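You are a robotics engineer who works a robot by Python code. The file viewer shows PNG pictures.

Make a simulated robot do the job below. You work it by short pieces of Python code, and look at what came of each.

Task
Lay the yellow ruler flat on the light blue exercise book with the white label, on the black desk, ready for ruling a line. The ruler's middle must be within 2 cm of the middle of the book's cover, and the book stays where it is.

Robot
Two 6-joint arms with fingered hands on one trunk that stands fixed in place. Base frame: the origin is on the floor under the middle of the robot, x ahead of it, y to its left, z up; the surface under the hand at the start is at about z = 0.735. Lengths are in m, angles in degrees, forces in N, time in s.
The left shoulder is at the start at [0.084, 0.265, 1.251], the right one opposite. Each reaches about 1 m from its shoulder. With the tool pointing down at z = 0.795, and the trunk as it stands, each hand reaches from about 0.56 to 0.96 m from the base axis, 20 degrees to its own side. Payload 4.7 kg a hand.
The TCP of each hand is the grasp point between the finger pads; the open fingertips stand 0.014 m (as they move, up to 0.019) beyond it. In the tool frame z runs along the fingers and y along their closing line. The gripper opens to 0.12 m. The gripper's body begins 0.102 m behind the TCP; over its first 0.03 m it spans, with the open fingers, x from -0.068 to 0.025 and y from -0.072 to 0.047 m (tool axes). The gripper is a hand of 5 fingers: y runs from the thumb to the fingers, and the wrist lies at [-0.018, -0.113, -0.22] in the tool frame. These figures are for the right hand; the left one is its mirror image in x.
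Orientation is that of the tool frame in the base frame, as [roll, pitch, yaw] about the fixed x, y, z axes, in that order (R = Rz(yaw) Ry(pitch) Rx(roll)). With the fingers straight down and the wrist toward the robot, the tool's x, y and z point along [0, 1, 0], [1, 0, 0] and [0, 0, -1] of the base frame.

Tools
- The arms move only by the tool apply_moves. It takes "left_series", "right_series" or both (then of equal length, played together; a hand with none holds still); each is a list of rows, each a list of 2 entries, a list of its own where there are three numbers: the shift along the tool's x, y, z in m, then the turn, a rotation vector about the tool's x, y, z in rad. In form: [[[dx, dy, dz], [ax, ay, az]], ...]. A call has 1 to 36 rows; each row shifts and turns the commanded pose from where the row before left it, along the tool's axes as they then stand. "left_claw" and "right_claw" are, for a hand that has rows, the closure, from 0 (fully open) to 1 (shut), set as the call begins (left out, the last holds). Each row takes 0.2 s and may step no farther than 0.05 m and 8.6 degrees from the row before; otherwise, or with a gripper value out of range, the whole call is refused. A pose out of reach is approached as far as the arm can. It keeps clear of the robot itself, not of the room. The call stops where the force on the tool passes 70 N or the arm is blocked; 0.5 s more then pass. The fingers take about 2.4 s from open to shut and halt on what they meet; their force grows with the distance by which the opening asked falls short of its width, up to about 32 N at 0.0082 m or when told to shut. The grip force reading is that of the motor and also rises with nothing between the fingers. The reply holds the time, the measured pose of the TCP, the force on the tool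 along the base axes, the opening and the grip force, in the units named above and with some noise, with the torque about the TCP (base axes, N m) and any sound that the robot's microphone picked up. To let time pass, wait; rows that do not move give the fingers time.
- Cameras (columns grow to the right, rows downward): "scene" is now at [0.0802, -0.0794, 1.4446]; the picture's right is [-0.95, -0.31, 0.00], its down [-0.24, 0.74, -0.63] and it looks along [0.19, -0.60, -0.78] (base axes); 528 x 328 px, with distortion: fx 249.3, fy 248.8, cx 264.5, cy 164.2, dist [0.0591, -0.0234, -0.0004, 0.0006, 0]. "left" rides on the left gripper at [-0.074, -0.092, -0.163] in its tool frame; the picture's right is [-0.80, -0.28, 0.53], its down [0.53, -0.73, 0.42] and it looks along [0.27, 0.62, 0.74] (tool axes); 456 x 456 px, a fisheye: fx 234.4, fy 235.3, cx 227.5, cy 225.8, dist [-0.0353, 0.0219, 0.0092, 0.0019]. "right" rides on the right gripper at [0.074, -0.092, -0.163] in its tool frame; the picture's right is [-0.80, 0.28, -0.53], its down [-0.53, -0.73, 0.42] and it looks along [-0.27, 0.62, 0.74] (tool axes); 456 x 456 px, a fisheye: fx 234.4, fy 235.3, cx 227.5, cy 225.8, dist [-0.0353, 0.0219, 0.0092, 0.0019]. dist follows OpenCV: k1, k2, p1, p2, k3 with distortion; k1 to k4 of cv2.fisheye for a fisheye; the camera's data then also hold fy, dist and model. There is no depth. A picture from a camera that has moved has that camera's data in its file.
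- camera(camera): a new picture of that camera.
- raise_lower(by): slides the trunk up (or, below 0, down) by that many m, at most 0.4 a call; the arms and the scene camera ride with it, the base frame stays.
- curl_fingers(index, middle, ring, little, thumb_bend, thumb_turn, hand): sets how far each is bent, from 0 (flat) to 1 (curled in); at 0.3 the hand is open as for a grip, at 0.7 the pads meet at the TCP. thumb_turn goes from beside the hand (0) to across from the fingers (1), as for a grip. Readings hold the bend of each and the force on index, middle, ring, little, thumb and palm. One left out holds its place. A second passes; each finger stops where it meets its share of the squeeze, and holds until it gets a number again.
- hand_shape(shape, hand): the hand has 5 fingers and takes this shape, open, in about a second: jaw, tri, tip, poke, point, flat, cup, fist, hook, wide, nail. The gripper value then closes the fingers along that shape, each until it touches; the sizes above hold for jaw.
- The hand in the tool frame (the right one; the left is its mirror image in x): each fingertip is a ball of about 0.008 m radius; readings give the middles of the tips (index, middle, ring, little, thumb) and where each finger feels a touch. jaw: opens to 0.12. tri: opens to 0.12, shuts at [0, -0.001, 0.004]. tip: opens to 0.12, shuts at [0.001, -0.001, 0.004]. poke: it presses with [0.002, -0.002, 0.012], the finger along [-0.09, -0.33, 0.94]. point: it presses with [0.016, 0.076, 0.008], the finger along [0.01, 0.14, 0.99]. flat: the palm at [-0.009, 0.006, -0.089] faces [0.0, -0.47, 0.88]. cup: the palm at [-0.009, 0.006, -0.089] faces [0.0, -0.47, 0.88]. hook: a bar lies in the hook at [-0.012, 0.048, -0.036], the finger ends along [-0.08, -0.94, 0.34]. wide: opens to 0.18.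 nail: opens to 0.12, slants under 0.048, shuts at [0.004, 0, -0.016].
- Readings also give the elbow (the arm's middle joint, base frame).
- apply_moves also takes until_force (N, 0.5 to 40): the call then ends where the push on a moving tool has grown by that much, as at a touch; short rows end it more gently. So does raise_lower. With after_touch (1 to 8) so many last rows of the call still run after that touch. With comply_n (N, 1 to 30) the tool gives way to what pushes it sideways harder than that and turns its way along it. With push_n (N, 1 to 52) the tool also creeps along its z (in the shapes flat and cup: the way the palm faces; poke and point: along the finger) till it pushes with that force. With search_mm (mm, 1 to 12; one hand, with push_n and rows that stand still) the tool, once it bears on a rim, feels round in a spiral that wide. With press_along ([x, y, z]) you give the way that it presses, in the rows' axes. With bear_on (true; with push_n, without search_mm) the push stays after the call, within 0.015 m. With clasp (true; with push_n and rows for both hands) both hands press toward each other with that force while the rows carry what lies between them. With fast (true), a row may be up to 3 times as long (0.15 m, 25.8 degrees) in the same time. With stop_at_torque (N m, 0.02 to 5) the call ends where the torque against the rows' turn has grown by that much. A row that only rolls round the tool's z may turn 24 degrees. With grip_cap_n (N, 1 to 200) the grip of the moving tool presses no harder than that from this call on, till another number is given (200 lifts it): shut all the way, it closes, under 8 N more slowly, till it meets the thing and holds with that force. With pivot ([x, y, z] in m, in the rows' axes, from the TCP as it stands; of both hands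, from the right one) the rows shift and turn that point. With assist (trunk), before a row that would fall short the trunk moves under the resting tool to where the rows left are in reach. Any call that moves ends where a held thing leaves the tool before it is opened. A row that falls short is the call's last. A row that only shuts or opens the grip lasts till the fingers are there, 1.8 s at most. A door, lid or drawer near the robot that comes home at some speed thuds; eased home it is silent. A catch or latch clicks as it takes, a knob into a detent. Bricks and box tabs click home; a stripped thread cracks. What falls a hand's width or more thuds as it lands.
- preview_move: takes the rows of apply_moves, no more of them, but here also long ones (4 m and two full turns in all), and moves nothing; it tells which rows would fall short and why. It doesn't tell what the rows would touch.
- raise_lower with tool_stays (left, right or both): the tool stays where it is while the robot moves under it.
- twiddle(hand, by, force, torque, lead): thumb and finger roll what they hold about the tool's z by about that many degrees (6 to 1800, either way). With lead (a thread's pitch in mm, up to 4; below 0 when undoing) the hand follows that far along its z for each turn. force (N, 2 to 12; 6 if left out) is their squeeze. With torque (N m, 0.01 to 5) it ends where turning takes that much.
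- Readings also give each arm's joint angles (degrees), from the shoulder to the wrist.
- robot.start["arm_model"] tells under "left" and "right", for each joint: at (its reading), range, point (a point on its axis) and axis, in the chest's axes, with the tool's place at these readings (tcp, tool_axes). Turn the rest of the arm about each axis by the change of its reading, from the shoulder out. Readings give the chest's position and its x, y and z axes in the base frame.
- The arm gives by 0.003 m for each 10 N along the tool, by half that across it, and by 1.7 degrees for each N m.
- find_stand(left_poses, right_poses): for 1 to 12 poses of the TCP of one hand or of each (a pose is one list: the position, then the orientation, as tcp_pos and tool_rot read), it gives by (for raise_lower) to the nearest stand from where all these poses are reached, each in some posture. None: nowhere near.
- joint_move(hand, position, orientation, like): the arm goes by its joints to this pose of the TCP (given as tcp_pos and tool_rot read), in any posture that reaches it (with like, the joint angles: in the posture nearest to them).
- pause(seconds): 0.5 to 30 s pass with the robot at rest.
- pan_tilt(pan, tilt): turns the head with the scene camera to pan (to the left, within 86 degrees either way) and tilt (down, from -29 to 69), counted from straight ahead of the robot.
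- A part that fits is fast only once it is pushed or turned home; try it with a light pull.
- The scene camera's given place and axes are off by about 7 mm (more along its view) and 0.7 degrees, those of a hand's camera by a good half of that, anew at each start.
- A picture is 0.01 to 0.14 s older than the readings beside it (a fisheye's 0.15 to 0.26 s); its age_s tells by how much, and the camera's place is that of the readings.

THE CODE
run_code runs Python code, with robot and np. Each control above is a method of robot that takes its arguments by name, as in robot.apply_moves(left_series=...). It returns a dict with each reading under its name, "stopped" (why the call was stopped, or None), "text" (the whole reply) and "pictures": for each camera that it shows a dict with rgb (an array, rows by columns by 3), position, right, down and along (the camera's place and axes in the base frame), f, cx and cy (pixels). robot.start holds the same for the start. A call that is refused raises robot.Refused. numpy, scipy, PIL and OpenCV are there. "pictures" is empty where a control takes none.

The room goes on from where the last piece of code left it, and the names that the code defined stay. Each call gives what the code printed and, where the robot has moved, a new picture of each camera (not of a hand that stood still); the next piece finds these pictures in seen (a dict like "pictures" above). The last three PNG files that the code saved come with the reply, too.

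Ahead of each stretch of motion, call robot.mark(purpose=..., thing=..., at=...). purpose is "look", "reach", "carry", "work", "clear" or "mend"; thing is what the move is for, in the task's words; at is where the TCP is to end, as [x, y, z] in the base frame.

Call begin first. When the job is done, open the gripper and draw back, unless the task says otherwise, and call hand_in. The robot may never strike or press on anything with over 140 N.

Request:
begin()

```text
The code runs in /workdir/runs/start0.
clock: 0.0
left_tcp_pos: [0.7285, 0.2652, 0.9344]
left_tool_rot: [-179.9, 0.1, 90.0]
left_ft_force: [-0.2, -0.4, -0.3]
left_torque: [0.02, 0.01, 0.01]
left_grip_width: 0.1196
left_finger_force: 0.0
left_shape: jaw
left_bend: [0.3, 0.3, 0.3, 0.3, 0.3, 0.97]
left_finger forces: [0.0, 0.0, 0.1, 0.0, 0.0, 0.0]
left_fingertips: [[-0.0068, 0.0678, 0.0039], [0.013, 0.0686, 0.005], [0.033, 0.069, -0.0001], [0.0509, 0.067, -0.022], [-0.0007, -0.0695, 0.0022]]
left_joint angles: [37.8, 15.8, 0.0, 100.6, 12.5, -99.8, 12.7]
left_elbow: [0.3715, 0.3514, 0.9403]
right_tcp_pos: [0.476, -0.5253, 0.995]
right_tool_rot: [-179.9, 0.0, 90.0]
right_ft_force: [0.0, 0.5, -0.7]
right_torque: [0.0, 0.01, -0.02]
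right_grip_width: 0.1197
right_finger_force: 0.0
right_shape: jaw
right_bend: [0.3, 0.3, 0.3, 0.3, 0.3, 0.97]
right_finger forces: [0.0, 0.0, 0.0, 0.0, 0.0, 0.0]
right_fingertips: [[0.0073, 0.0684, 0.0031], [-0.0127, 0.0675, 0.0051], [-0.0326, 0.0687, 0.001], [-0.0505, 0.0671, -0.022], [-0.0003, -0.0695, 0.0032]]
right_joint angles: [-14.0, 99.7, 0.0, 127.0, 61.4, -44.8, 49.3]
right_elbow: [0.0835, -0.6877, 1.3127]
trunk travel left (down, up): [-0.723, 0.217]
chest position: [0.0042, -0.0007, 1.2461]
chest axes: [[1.0, 0.0002, -0.0035], [-0.0002, 1.0, 0.0015], [0.0035, -0.0015, 1.0]]
head pan, tilt: [-71.9, 50.9]
at 0 s; pictures: scene, right, left
```

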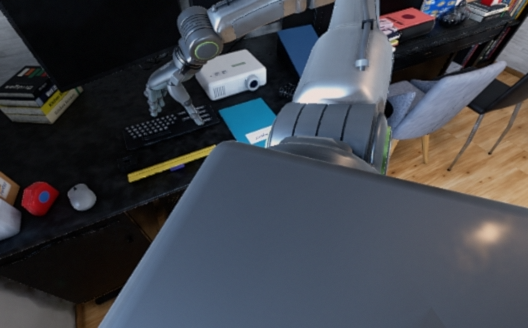

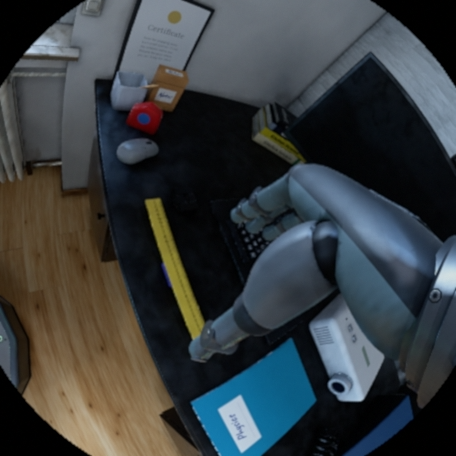

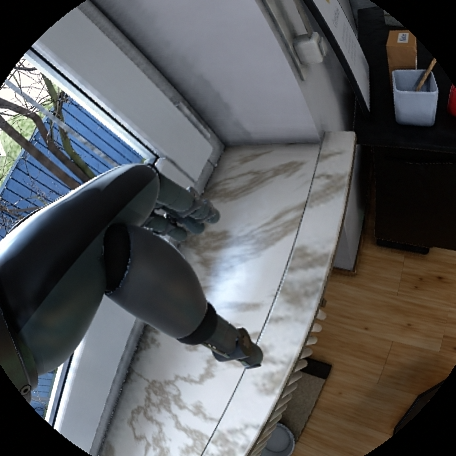

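```python
from PIL import Image
import cv2, json
P=robot.start['pictures']
for k,v in P.items():
    print(k,{a:(b if a!='rgb' else b.shape) for a,b in v.items()})
    Image.fromarray(v['rgb']).resize((v['rgb'].shape[1]*3,v['rgb'].shape[0]*3),Image.LANCZOS).save(f's_{k}.png')
print(robot.start.keys())
print(robot.start['arm_model'])
```

```text
scene {'position': array([ 0.0802, -0.0794,  1.4446]), 'right': array([-0.9505, -0.3107,  0.0028]), 'down': array([-0.2434,  0.7389, -0.6283]), 'along': array([ 0.1931, -0.5979, -0.7779]), 'f': 249.3, 'cx': 264.5, 'cy': 164.2, 'fy': 248.8, 'dist': array([ 0.0591, -0.0234, -0.0004,  0.0006,  0.    ]), 'model': 'radial', 'age_s': 0.116, 'rgb': (328, 528, 3)}
right {'position': array([ 0.3859, -0.4523,  1.1593]), 'right': array([ 0.2828, -0.8035,  0.5239]), 'down': array([-0.7331, -0.5332, -0.4223]), 'along': array([ 0.6186, -0.2646, -0.7398]), 'f': 234.4, 'cx': 227.5, 'cy': 225.8, 'fy': 235.3, 'dist': array([-0.0353,  0.0219,  0.0092,  0.0019]), 'model': 'fisheye', 'age_s': 0.187, 'rgb': (456, 456, 3)}
left {'position': array([0.6361, 0.1906, 1.0974]), 'right': array([-0.2799, -0.8031, -0.5259]), 'down': array([-0.7329,  0.5326, -0.4233]), 'along': array([ 0.6201,  0.267 , -0.7377]), 'f': 234.4, 'cx': 227.5, 'cy': 225.8, 'fy': 235.3, 'dist': array([-0.0353,  0.0219,  0.0092,  0.0019]), 'model': 'fisheye', 'age_s': 0.215, 'rgb': (456, 456, 3)}
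dict_keys(['stopped', 'text', 'clock', 'left_tcp_pos', 'left_tool_rot', 'left_ft_force', 'left_torque', 'left_grip_width', 'left_finger_force', 'left_shape', 'left_bend', 'left_finger forces', 'left_fingertips', 'left_joint angles', 'left_elbow', 'right_tcp_pos', 'right_tool_rot', 'right_ft_force', 'right_torque', 'right_grip_width', 'right_finger_force', 'right_shape', 'right_bend', 'right_finger forces', 'right_fingertips', 'right_joint angles', 'right_elbow', 'trunk travel left (down, up)', 'chest position', 'chest axes', 'head pan, tilt', 'pictures', 'arm_model'])
{'left': {'at': [37.78, 15.83, 0.0, 100.61, 12.5, -99.75, 12.73], 'range': [[-66.0, 170.0], [-23.0, 147.0], [0.0, 0.0], [2.0, 144.0], [-164.0, 164.0], [-115.0, 115.0], [-172.0, 172.0]], 'point': [[0.0657, 0.1931, 0.0003], [0.0793, 0.2673, 0.0047], [0.1581, 0.2942, -0.0927], [0.3675, 0.351, -0.3008], [0.4608, 0.3341, -0.2466], [0.6075, 0.2863, -0.0873], [0.6408, 0.2862, -0.1311]], 'axis': [[0.001, -0.9558, -0.2941], [0.7884, -0.1802, 0.5882], [0.0, 0.0, 0.0], [-0.0136, -0.961, -0.2761], [-0.6616, 0.2157, -0.7181], [-0.1755, -0.9757, -0.1313], [-0.6064, 0.002, 0.7951]], 'slides': [False, False, False, False, False, False, False], 'tcp': [0.7222, 0.2679, -0.307], 'tool_axes': [[0.0003, 1.0, -0.0023], [1.0, -0.0003, 0.0058], [0.0058, -0.0023, -1.0]]}, 'right': {'at': [-14.05, 99.66, 0.0, 126.98, 61.35, -44.84, 49.28], 'range': [[-66.0, 170.0], [-23.0, 147.0], [0.0, 0.0], [2.0, 144.0], [-164.0, 164.0], [-115.0, 115.0], [-172.0, 172.0]], 'point': [[0.0657, -0.1894, 0.0008], [0.0603, -0.2648, 0.0016], [0.0561, -0.3909, 0.0237], [0.0779, -0.6874, 0.068], [0.1789, -0.6585, 0.0382], [0.3552, -0.54, -0.0254], [0.3885, -0.54, -0.0691]], 'axis': [[-0.001, -0.9549, 0.2969], [-0.9709, 0.0721, 0.2284], [0.0, 0.0, 0.0], [0.2373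, 0.1605, 0.9581], [0.795, 0.5346, -0.2865], [0.6036, -0.6512, 0.46], [0.6056, -0.0008, -0.7958]], 'slides': [False, False, False, False, False, False, False], 'tcp': [0.4696, -0.5224, -0.2452], 'tool_axes': [[-0.0009, 1.0, -0.0016], [1.0, 0.0009, 0.0047], [0.0047, -0.0016, -1.0]]}}
at 0 s; pictures: s_scene.png, s_right.png, s_left.png
```

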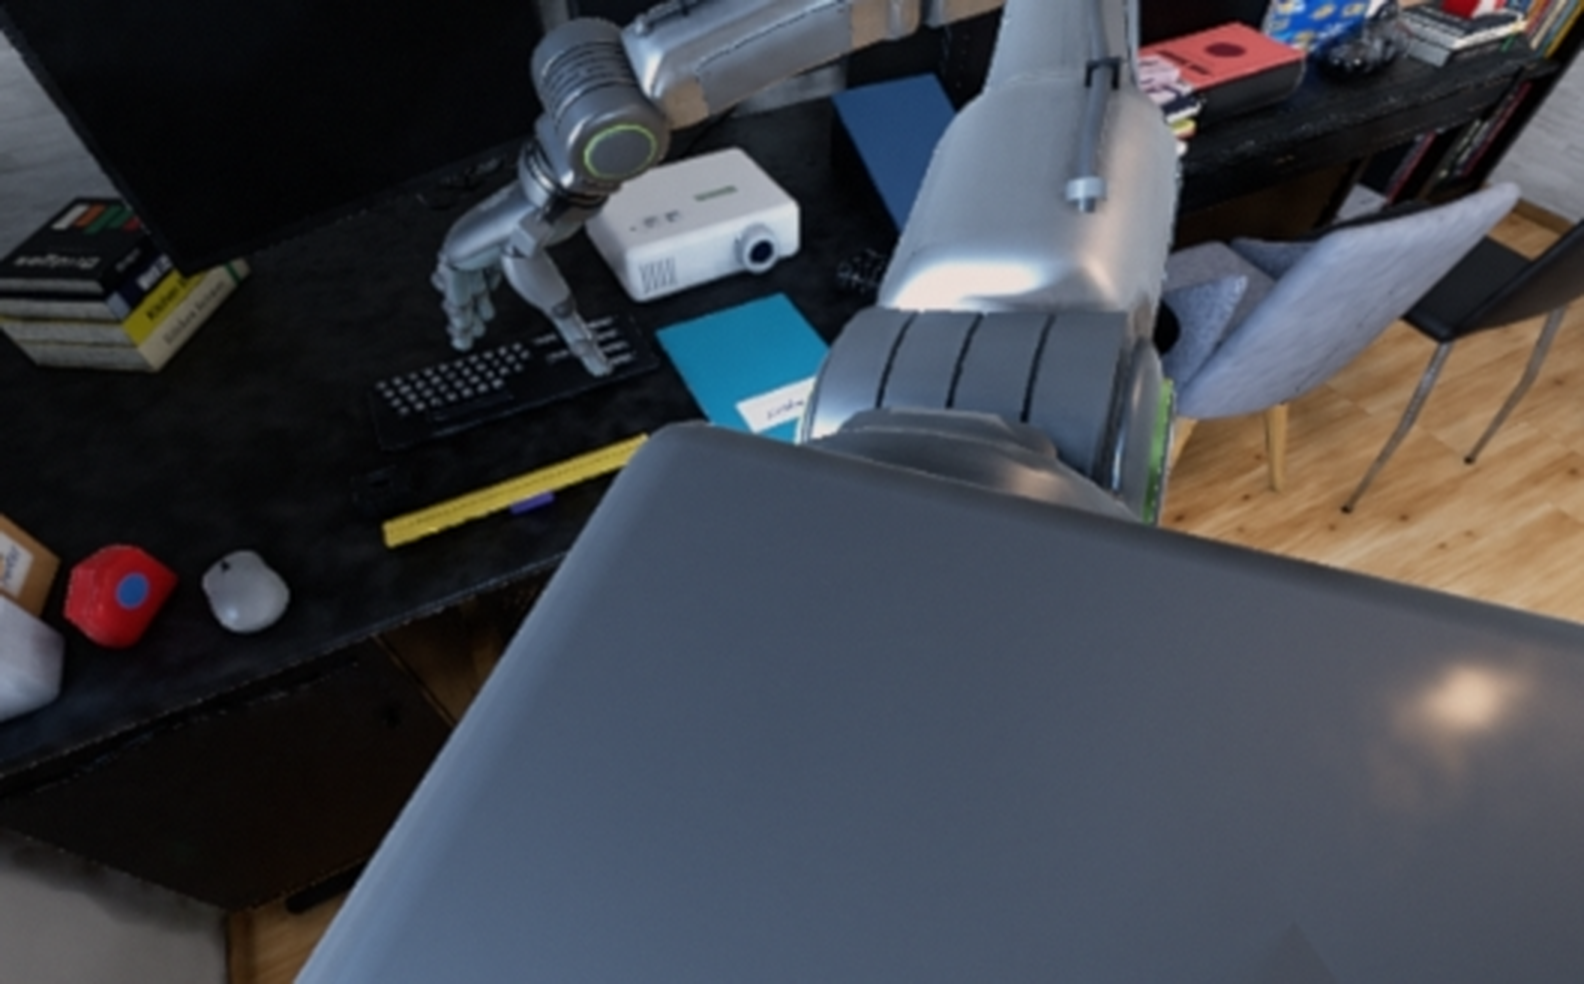

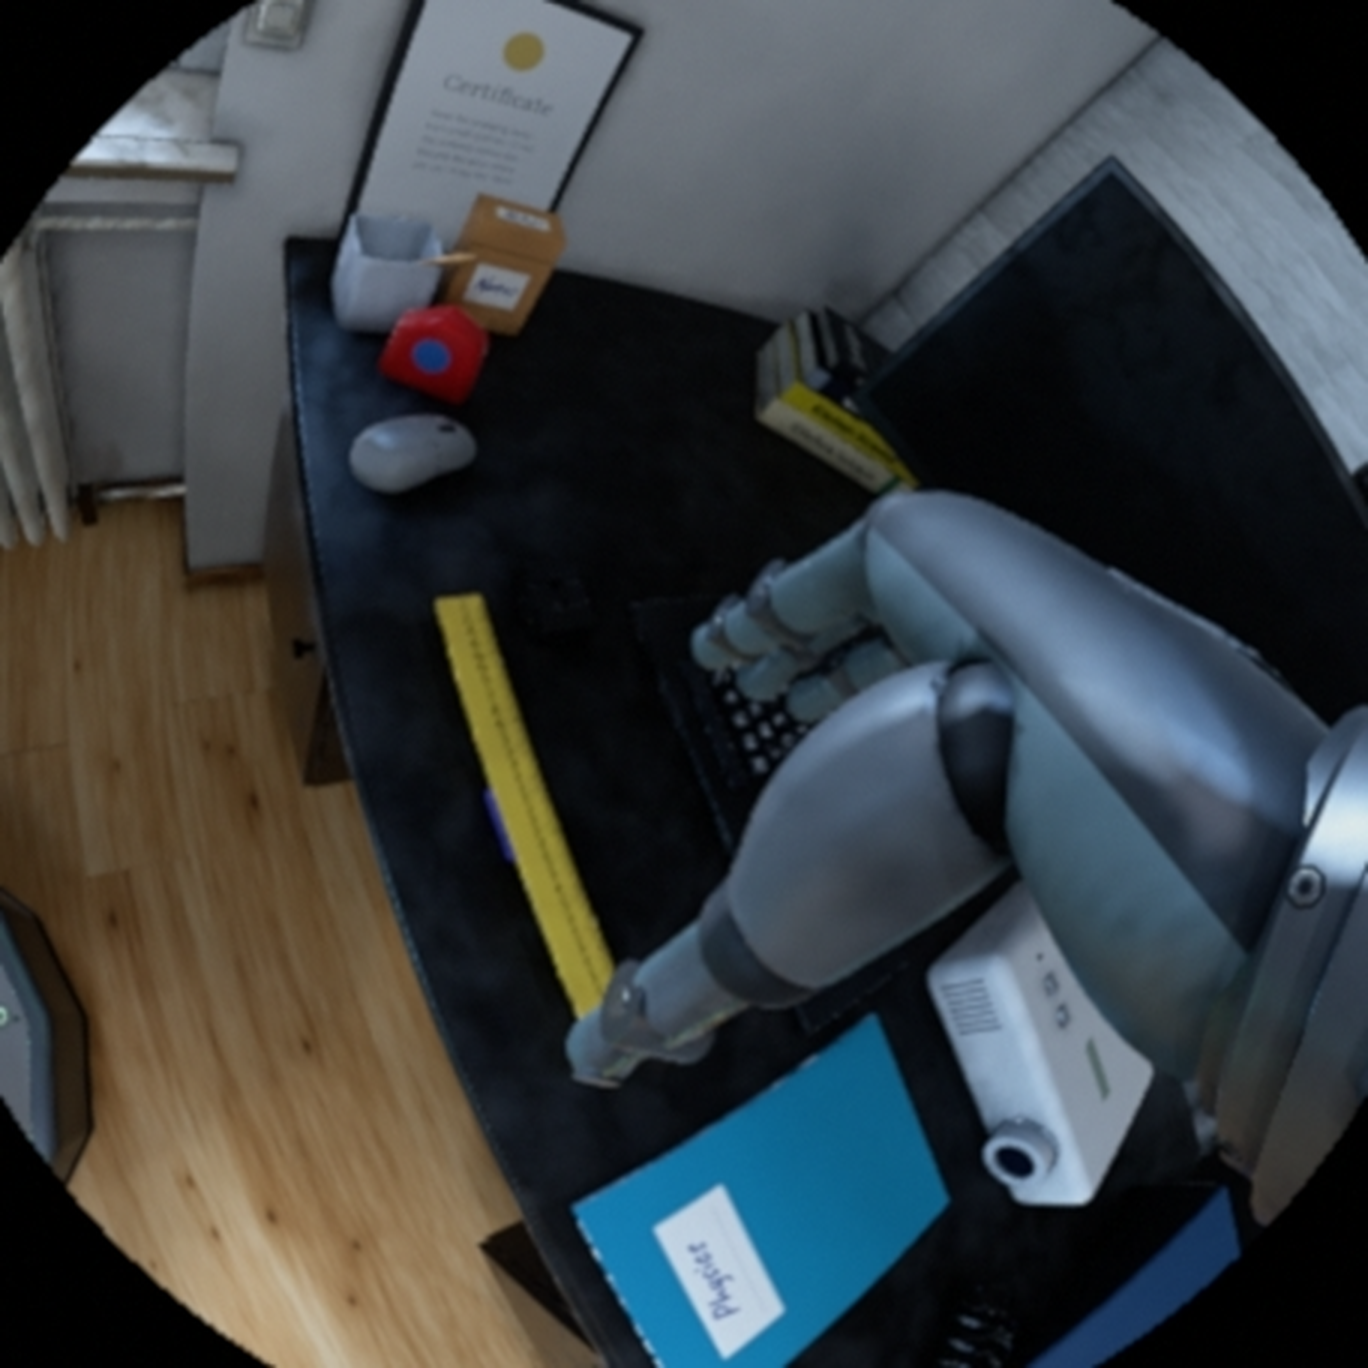

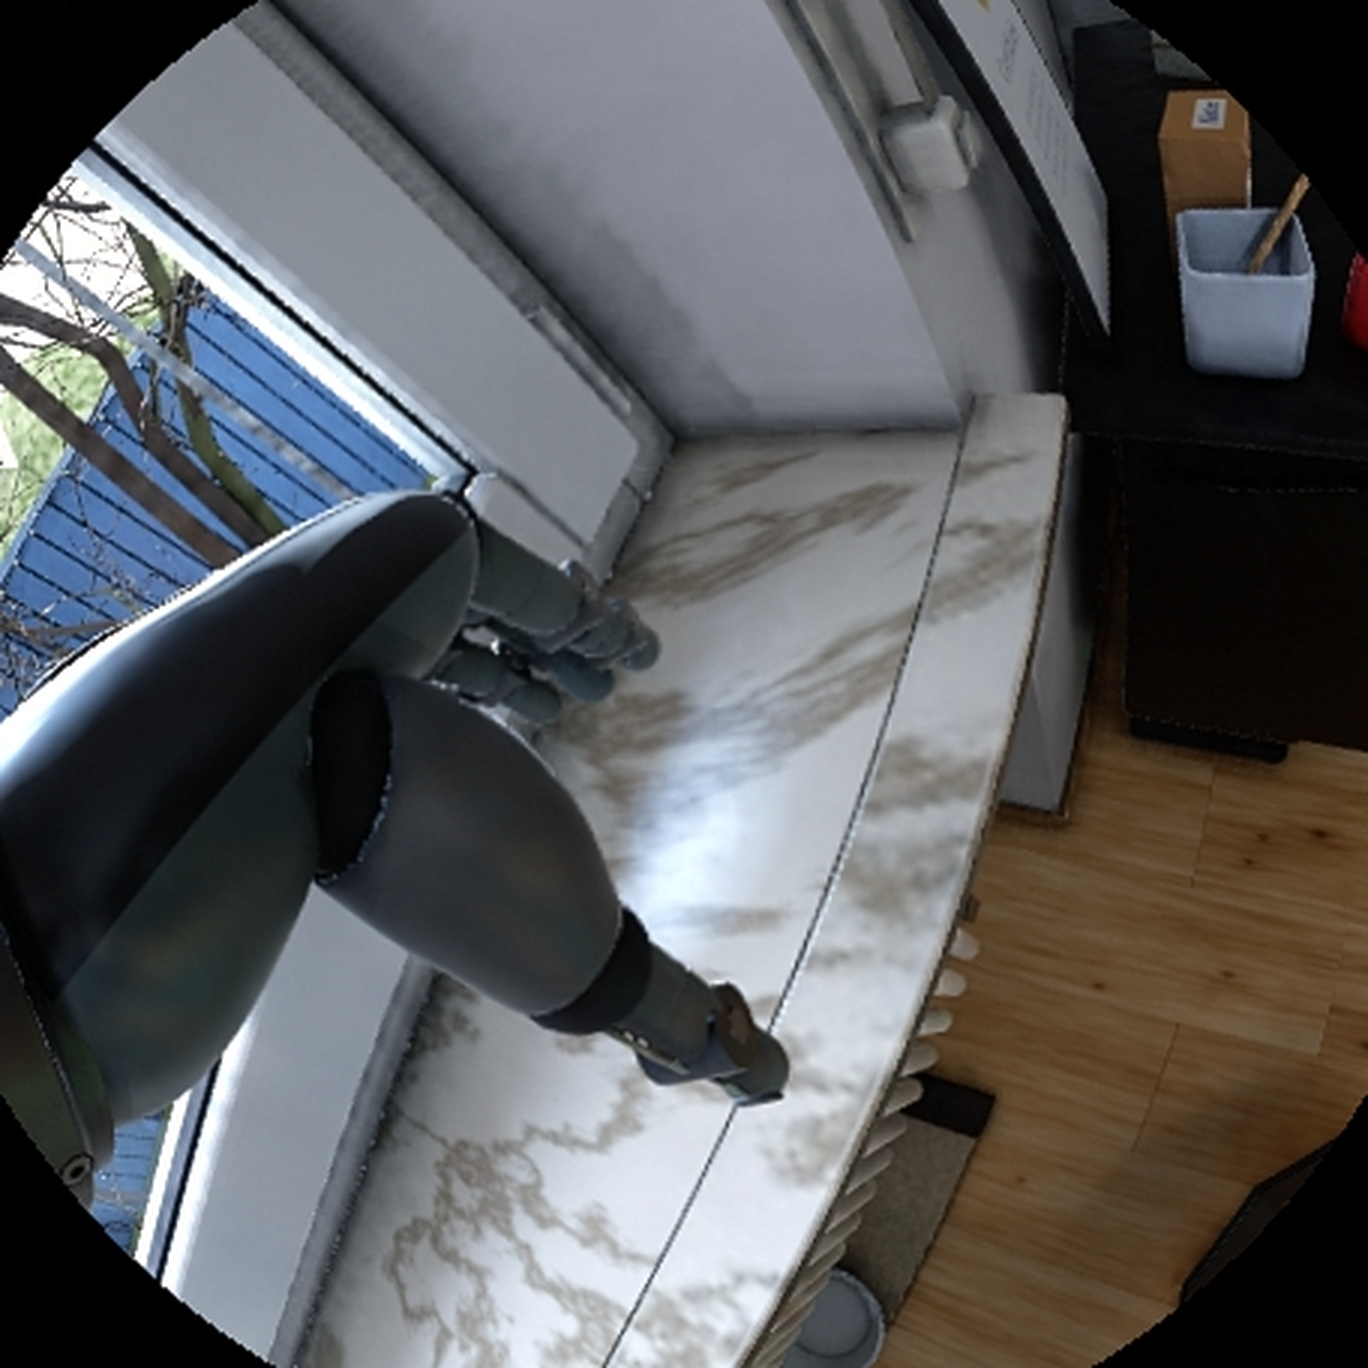

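```python
def KD(c):
    K=np.array([[c['f'],0,c['cx']],[0,c.get('fy',c['f']),c['cy']],[0,0,1.]])
    return K,np.array(c['dist'],float)
def Rc(c):
    R=np.stack([c['right'],c['down'],c['along']],1)
    U,_,V=np.linalg.svd(R); return U@V
def ray(c,uv):
    K,D=KD(c); p=np.array(uv,float).reshape(-1,1,2)
    if c['model']=='fisheye': n=cv2.fisheye.undistortPoints(p,K,D.reshape(4,1))
    else: n=cv2.undistortPoints(p,K,D)
    n=n.reshape(-1,2); d=np.c_[n,np.ones(len(n))]@Rc(c).T
    d/=np.linalg.norm(d,axis=1)[:,None]
    return d if np.ndim(uv)>1 else d[0]
def onz(c,uv,z):
    d=ray(c,uv); o=np.array(c['position'])
    t=(z-o[2])/d[...,2]
    return o+d*t[...,None] if d.ndim>1 else o+d*t
def proj(c,X):
    X=np.array(X,float); K,D=KD(c); q=(X.reshape(-1,3)-c['position'])@Rc(c)
    if c['model']=='fisheye':
        r=np.hypot(q[:,0],q[:,1]); th=np.arctan2(r,q[:,2])
        td=th*(1+D[0]*th**2+D[1]*th**4+D[2]*th**6+D[3]*th**8)
        s=td/np.maximum(r,1e-9); uv=np.c_[K[0,0]*q[:,0]*s+K[0,2],K[1,1]*q[:,1]*s+K[1,2]]
    else:
        uv=cv2.projectPoints(q,np.zeros(3),np.zeros(3),K,D)[0].reshape(-1,2)
    return uv if X.ndim>1 else uv[0]
def tri(obs):
    A=np.zeros((3,3));b=np.zeros(3)
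    for c,uv in obs:
        d=ray(c,uv);M=np.eye(3)-np.outer(d,d);A+=M;b+=M@c['position']
    X=np.linalg.solve(A,b)
    return X,[np.round(proj(c,X)-uv,1) for c,uv in obs]
def crop(c,x0,y0,x1,y1,s,name,gamma=0.7):
    im=c['rgb'][y0:y1,x0:x1].astype(float)/255
    im=(im**gamma*255).astype(np.uint8)
    im=cv2.resize(im,None,fx=s,fy=s,interpolation=cv2.INTER_CUBIC)
    for x in range((x0+9)//10*10,x1,10):
        X=int((x-x0+.5)*s); cv2.line(im,(X,0),(X,8),(255,0,0),1); cv2.putText(im,str(x),(X-12,20),0,0.35,(255,255,255),1)
    for y in range((y0+9)//10*10,y1,10):
        Y=int((y-y0+.5)*s); cv2.line(im,(0,Y),(8,Y),(255,0,0),1); cv2.putText(im,str(y),(10,Y+4),0,0.35,(255,255,255),1)
    Image.fromarray(im).save(name)
def ortho(c,z,x0,x1,y0,y1,res,name,gamma=0.7):
    # picture: right = -x ... top view with +x to the left, -y up
    xs=np.arange(x1,x0,-res); ys=np.arange(y0,y1,res)
    X,Y=np.meshgrid(xs,ys); uv=proj(c,np.c_[X.ravel(),Y.ravel(),np.full(X.size,z)]).reshape(*X.shape,2).astype(np.float32)
    im=cv2.remap(c['rgb'],uv[...,0],uv[...,1],cv2.INTER_CUBIC)
    im=((im/255.)**gamma*255).astype(np.uint8)
    raw=im.copy()
    for x in np.arange(np.ceil(x0/.05)*.05,x1,.05):
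        u=int(round((x1-x)/res)); cv2.line(im,(u,0),(u,12),(255,0,0),1); cv2.putText(im,f'{x:.2f}',(u-14,24),0,0.4,(255,255,255),1)
    for y in np.arange(np.ceil(y0/.05)*.05,y1,.05):
        v=int(round((y-y0)/res)); cv2.line(im,(0,v),(12,v),(255,0,0),1); cv2.putText(im,f'{y:.2f}',(14,v+4),0,0.4,(255,255,255),1)
    if name: Image.fromarray(im).save(name)
    return raw
S0=P['scene'];R0=P['right']
crop(S0,110,85,290,200,8,'a.png')
crop(R0,120,180,240,370,7,'b.png')
crop(R0,170,320,340,456,8,'c.png')
```

```text
at 0 s; pictures: a.png, b.png, c.png
```

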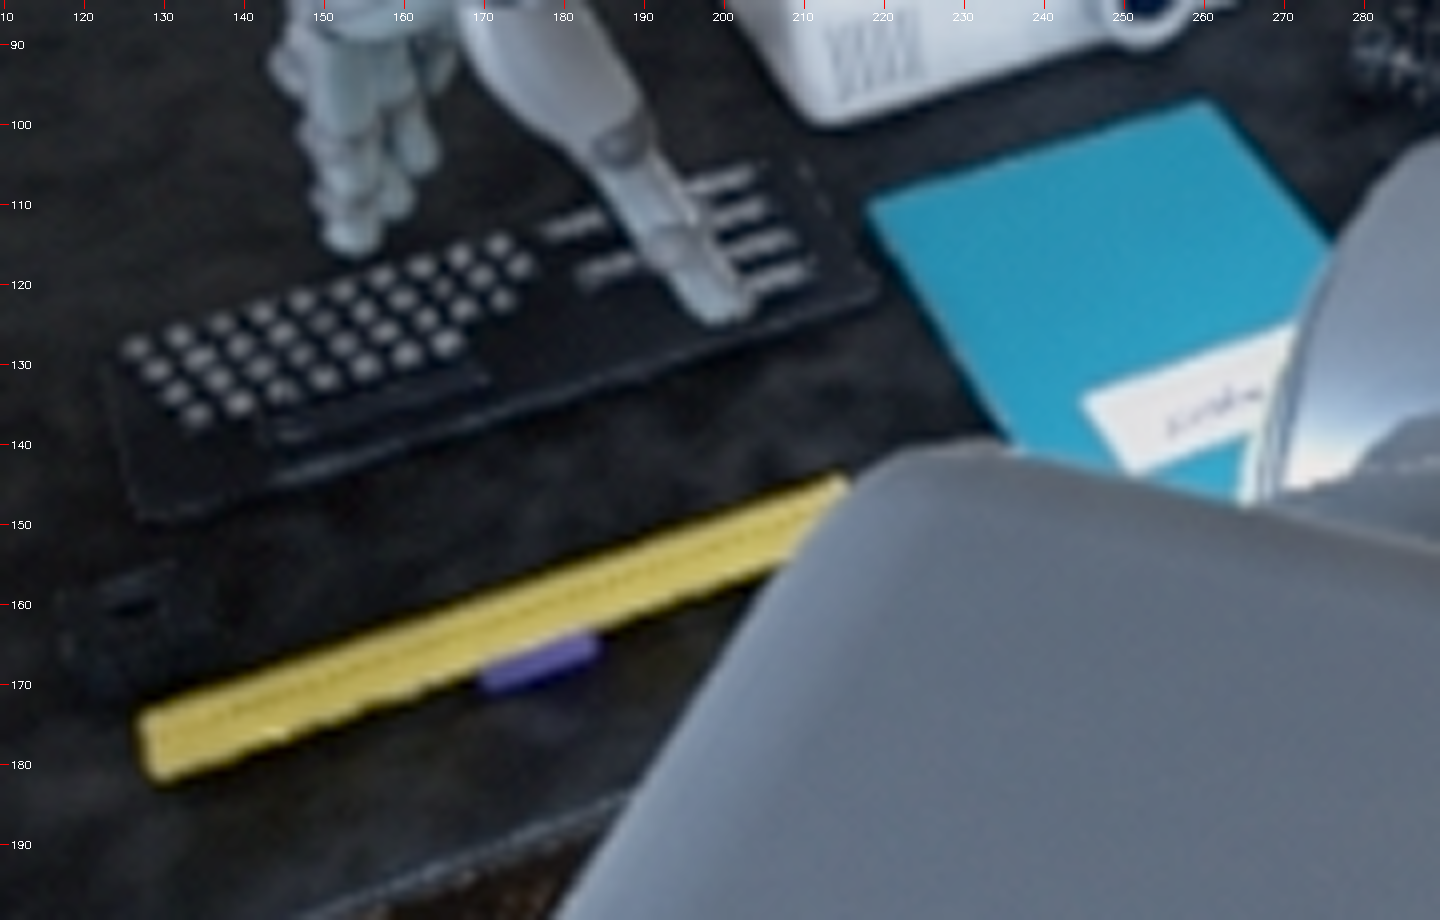

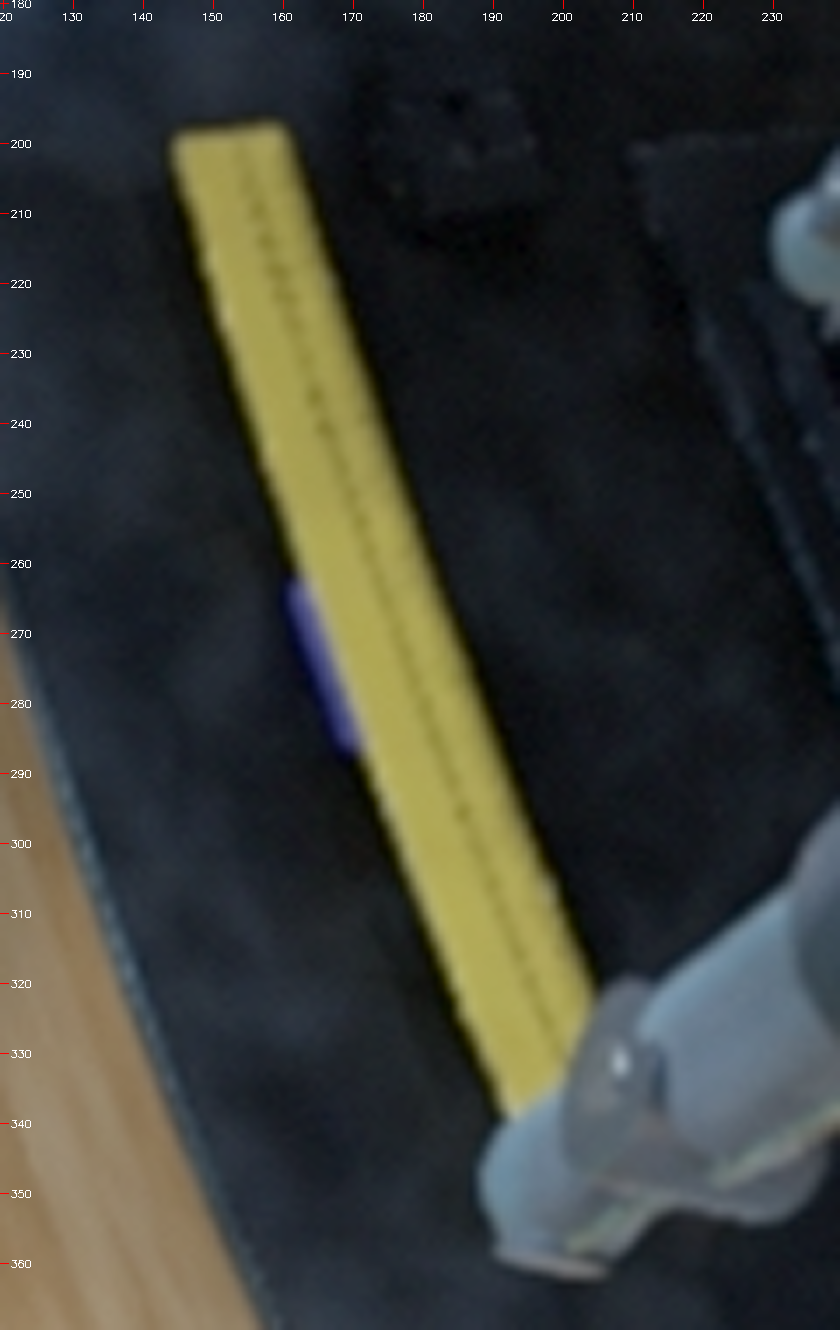

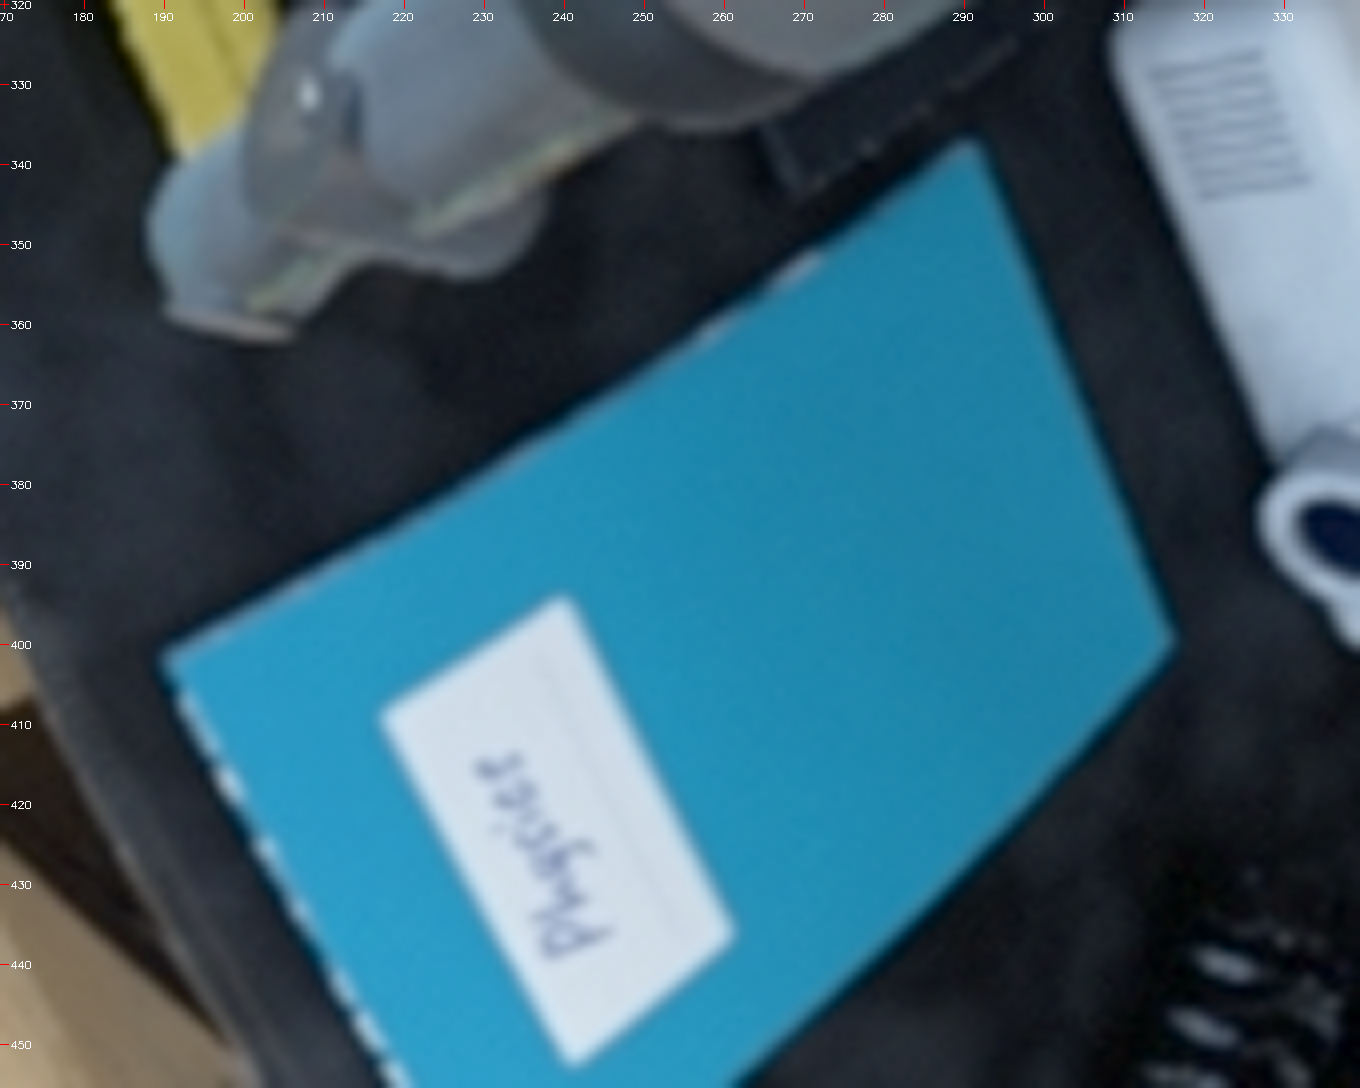

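```python
pairs={'book far +x':((217.5,110),(291,336.3)),'book far -x':((260.3,96.5),(316.8,400)),
'label far +x':((244.3,133.8),(240.3,393.3)),'label near +x':((251,144),(216.7,408.7)),
'ruler +x far':((126.3,173.3),(160.3,196.5)),'ruler +x near':((129,182.7),(144,198.3)),
'purple +x':((169.5,169),(160.7,262.5)),'purple -x':((184,164.5),(169.5,287))}
for k,(a,b) in pairs.items():
    X,e=tri([(S0,a),(R0,b)]); print(k,X.round(4),e, onz(S0,a,0.74).round(3),onz(R0,b,0.74).round(3))
print(onz(S0,(214.7,143.5),0.75))
ortho(R0,0.74,-0.05,0.85,-0.95,-0.3,0.00075,'a.png')
ortho(S0,0.74,-0.05,0.85,-0.95,-0.3,0.00075,'b.png')
```

```text
book far +x [ 0.5613 -0.8797  0.7172] [array([ 0.6, -1.1]), array([-1.8, -0.9])] [ 0.546 -0.847  0.74 ] [ 0.552 -0.865  0.74 ]
book far -x [ 0.4014 -1.0077  0.7409] [array([ 0.2, -1.4]), array([-2.3, -0.1])] [ 0.399 -0.999  0.74 ] [ 0.402 -1.019  0.74 ]
label far +x [ 0.3853 -0.7617  0.729 ] [array([ 0.7, -0.9]), array([-1.8, -1.2])] [ 0.381 -0.745  0.74 ] [ 0.384 -0.759  0.74 ]
label near +x [ 0.3402 -0.719   0.7264] [array([ 0.8, -1. ]), array([-2. , -1.6])] [ 0.336 -0.701  0.74 ] [ 0.339 -0.716  0.74 ]
ruler +x far [ 0.6972 -0.431   0.7422] [array([-0.2, -0.1]), array([-0.1,  0.3])] [ 0.698 -0.432  0.74 ] [ 0.7   -0.431  0.74 ]
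ruler +x near [ 0.6717 -0.4036  0.7353] [array([-0.8, -0.3]), array([-0.4,  1.1])] [ 0.664 -0.401  0.74 ] [ 0.672 -0.403  0.74 ]
purple +x [ 0.5737 -0.5018  0.7289] [array([0.7, 0. ]), array([ 0. , -1.1])] [ 0.568 -0.495  0.74 ] [ 0.567 -0.501  0.74 ]
purple -x [ 0.5391 -0.5399  0.7238] [array([ 0.5, -0. ]), array([-0.1, -0.9])] [ 0.53  -0.529  0.74 ] [ 0.532 -0.538  0.74 ]
[ 0.46532184 -0.65056832  0.75      ]
at 0 s; pictures: a.png, b.png
```

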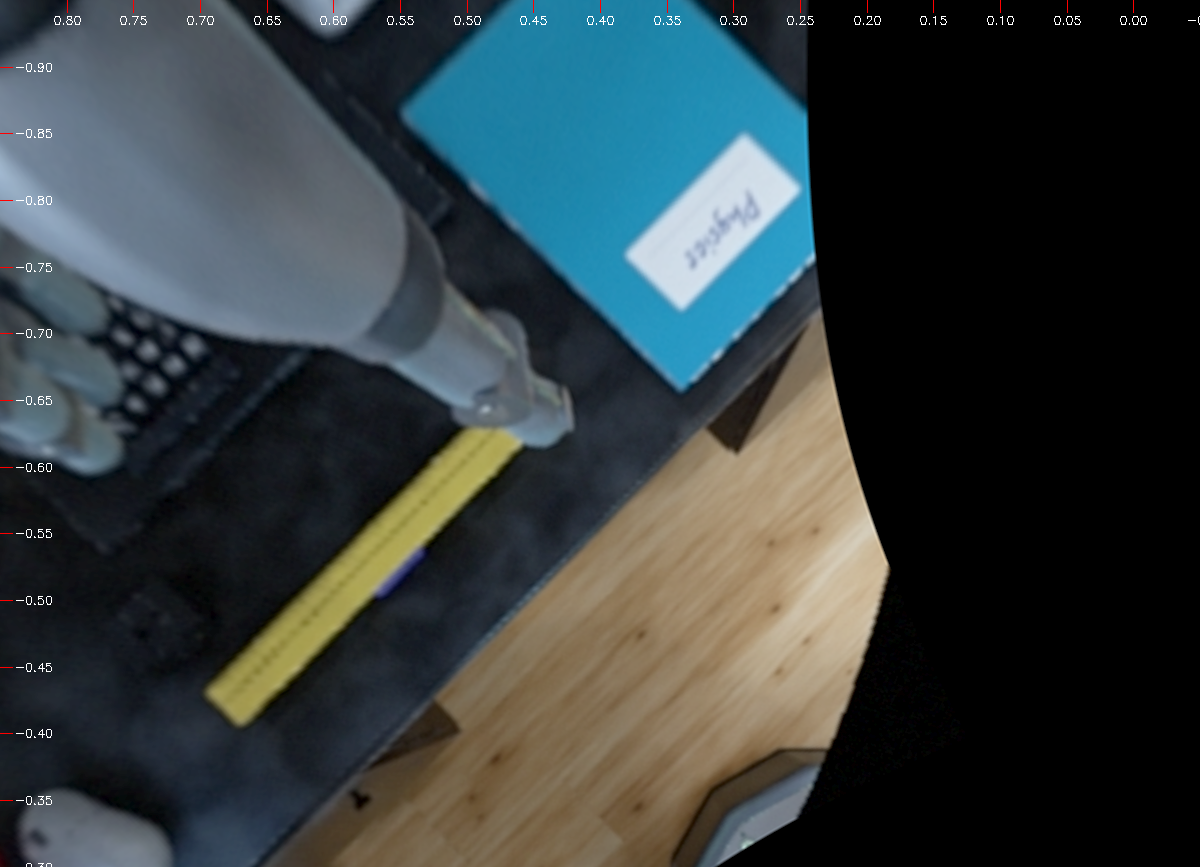

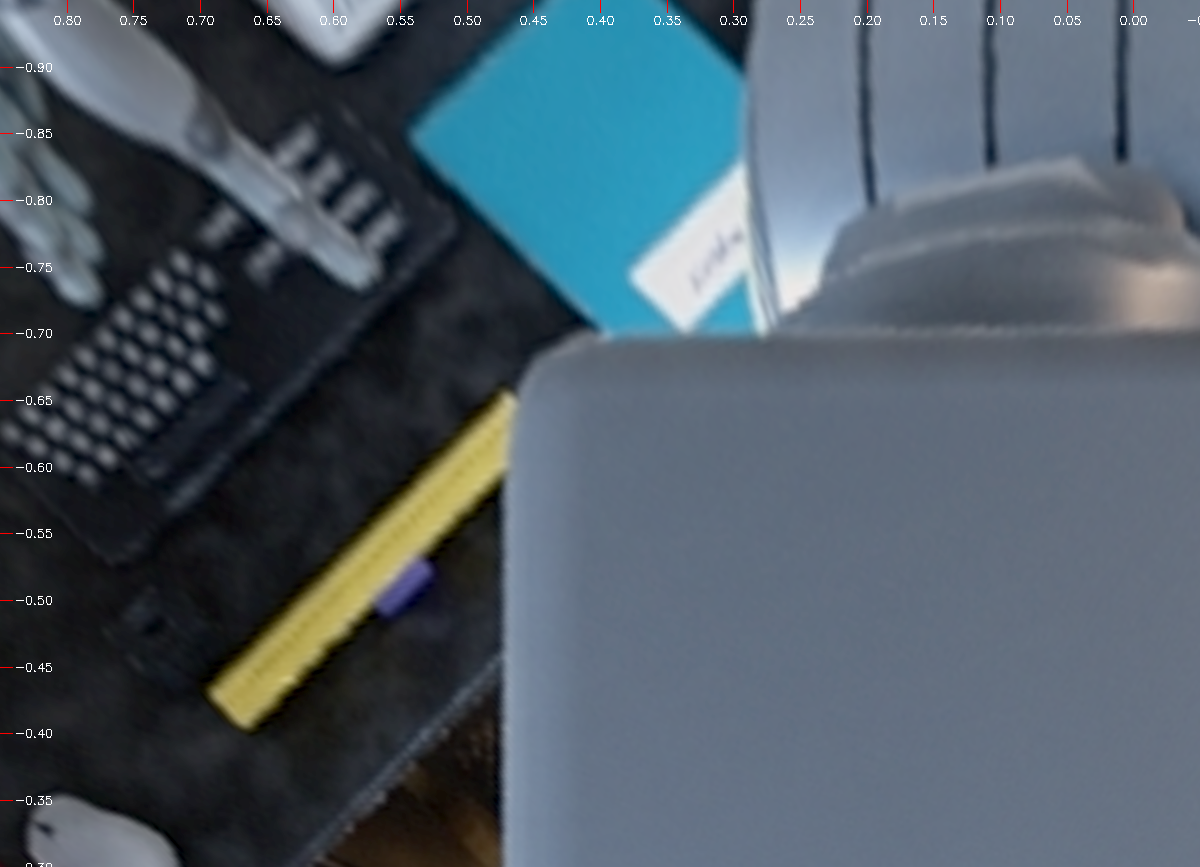

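```python
def avg(cam,n=6):
    cs=[robot.camera(camera=cam)['pictures'][cam] for _ in range(n)]
    c=dict(cs[-1]); c['rgb']=np.mean([x['rgb'] for x in cs],0).round().astype(np.uint8)
    for k in ['position','right','down','along']: c[k]=np.mean([x[k] for x in cs],0)
    return c
Sa=avg('scene');Ra=avg('right')
print({k:Ra[k] for k in ['position','right','down','along']})
crop(Sa,155,148,200,185,24,'a.png',0.55)
crop(Ra,145,250,200,300,18,'b.png',0.55)
ortho(Sa,0.74,0.05,0.95,-1.25,-0.3,0.001,'c.png',0.55)
print(robot.find_stand(right_poses=[[0.565,-0.525,0.755,180,0,44],[0.37,-0.838,0.755,180,0,44],[0.37,-0.838,0.86,180,0,44]]))
```

```text
{'position': array([ 0.3859, -0.4523,  1.1593]), 'right': array([ 0.2828, -0.8035,  0.5239]), 'down': array([-0.7331, -0.5332, -0.4223]), 'along': array([ 0.6186, -0.2646, -0.7398])}
{'stopped': None, 'text': 'by: 0.0', 'by': 0.0, 'pictures': {}}
at 0 s; pictures: scene, a.png, b.png, c.png
```

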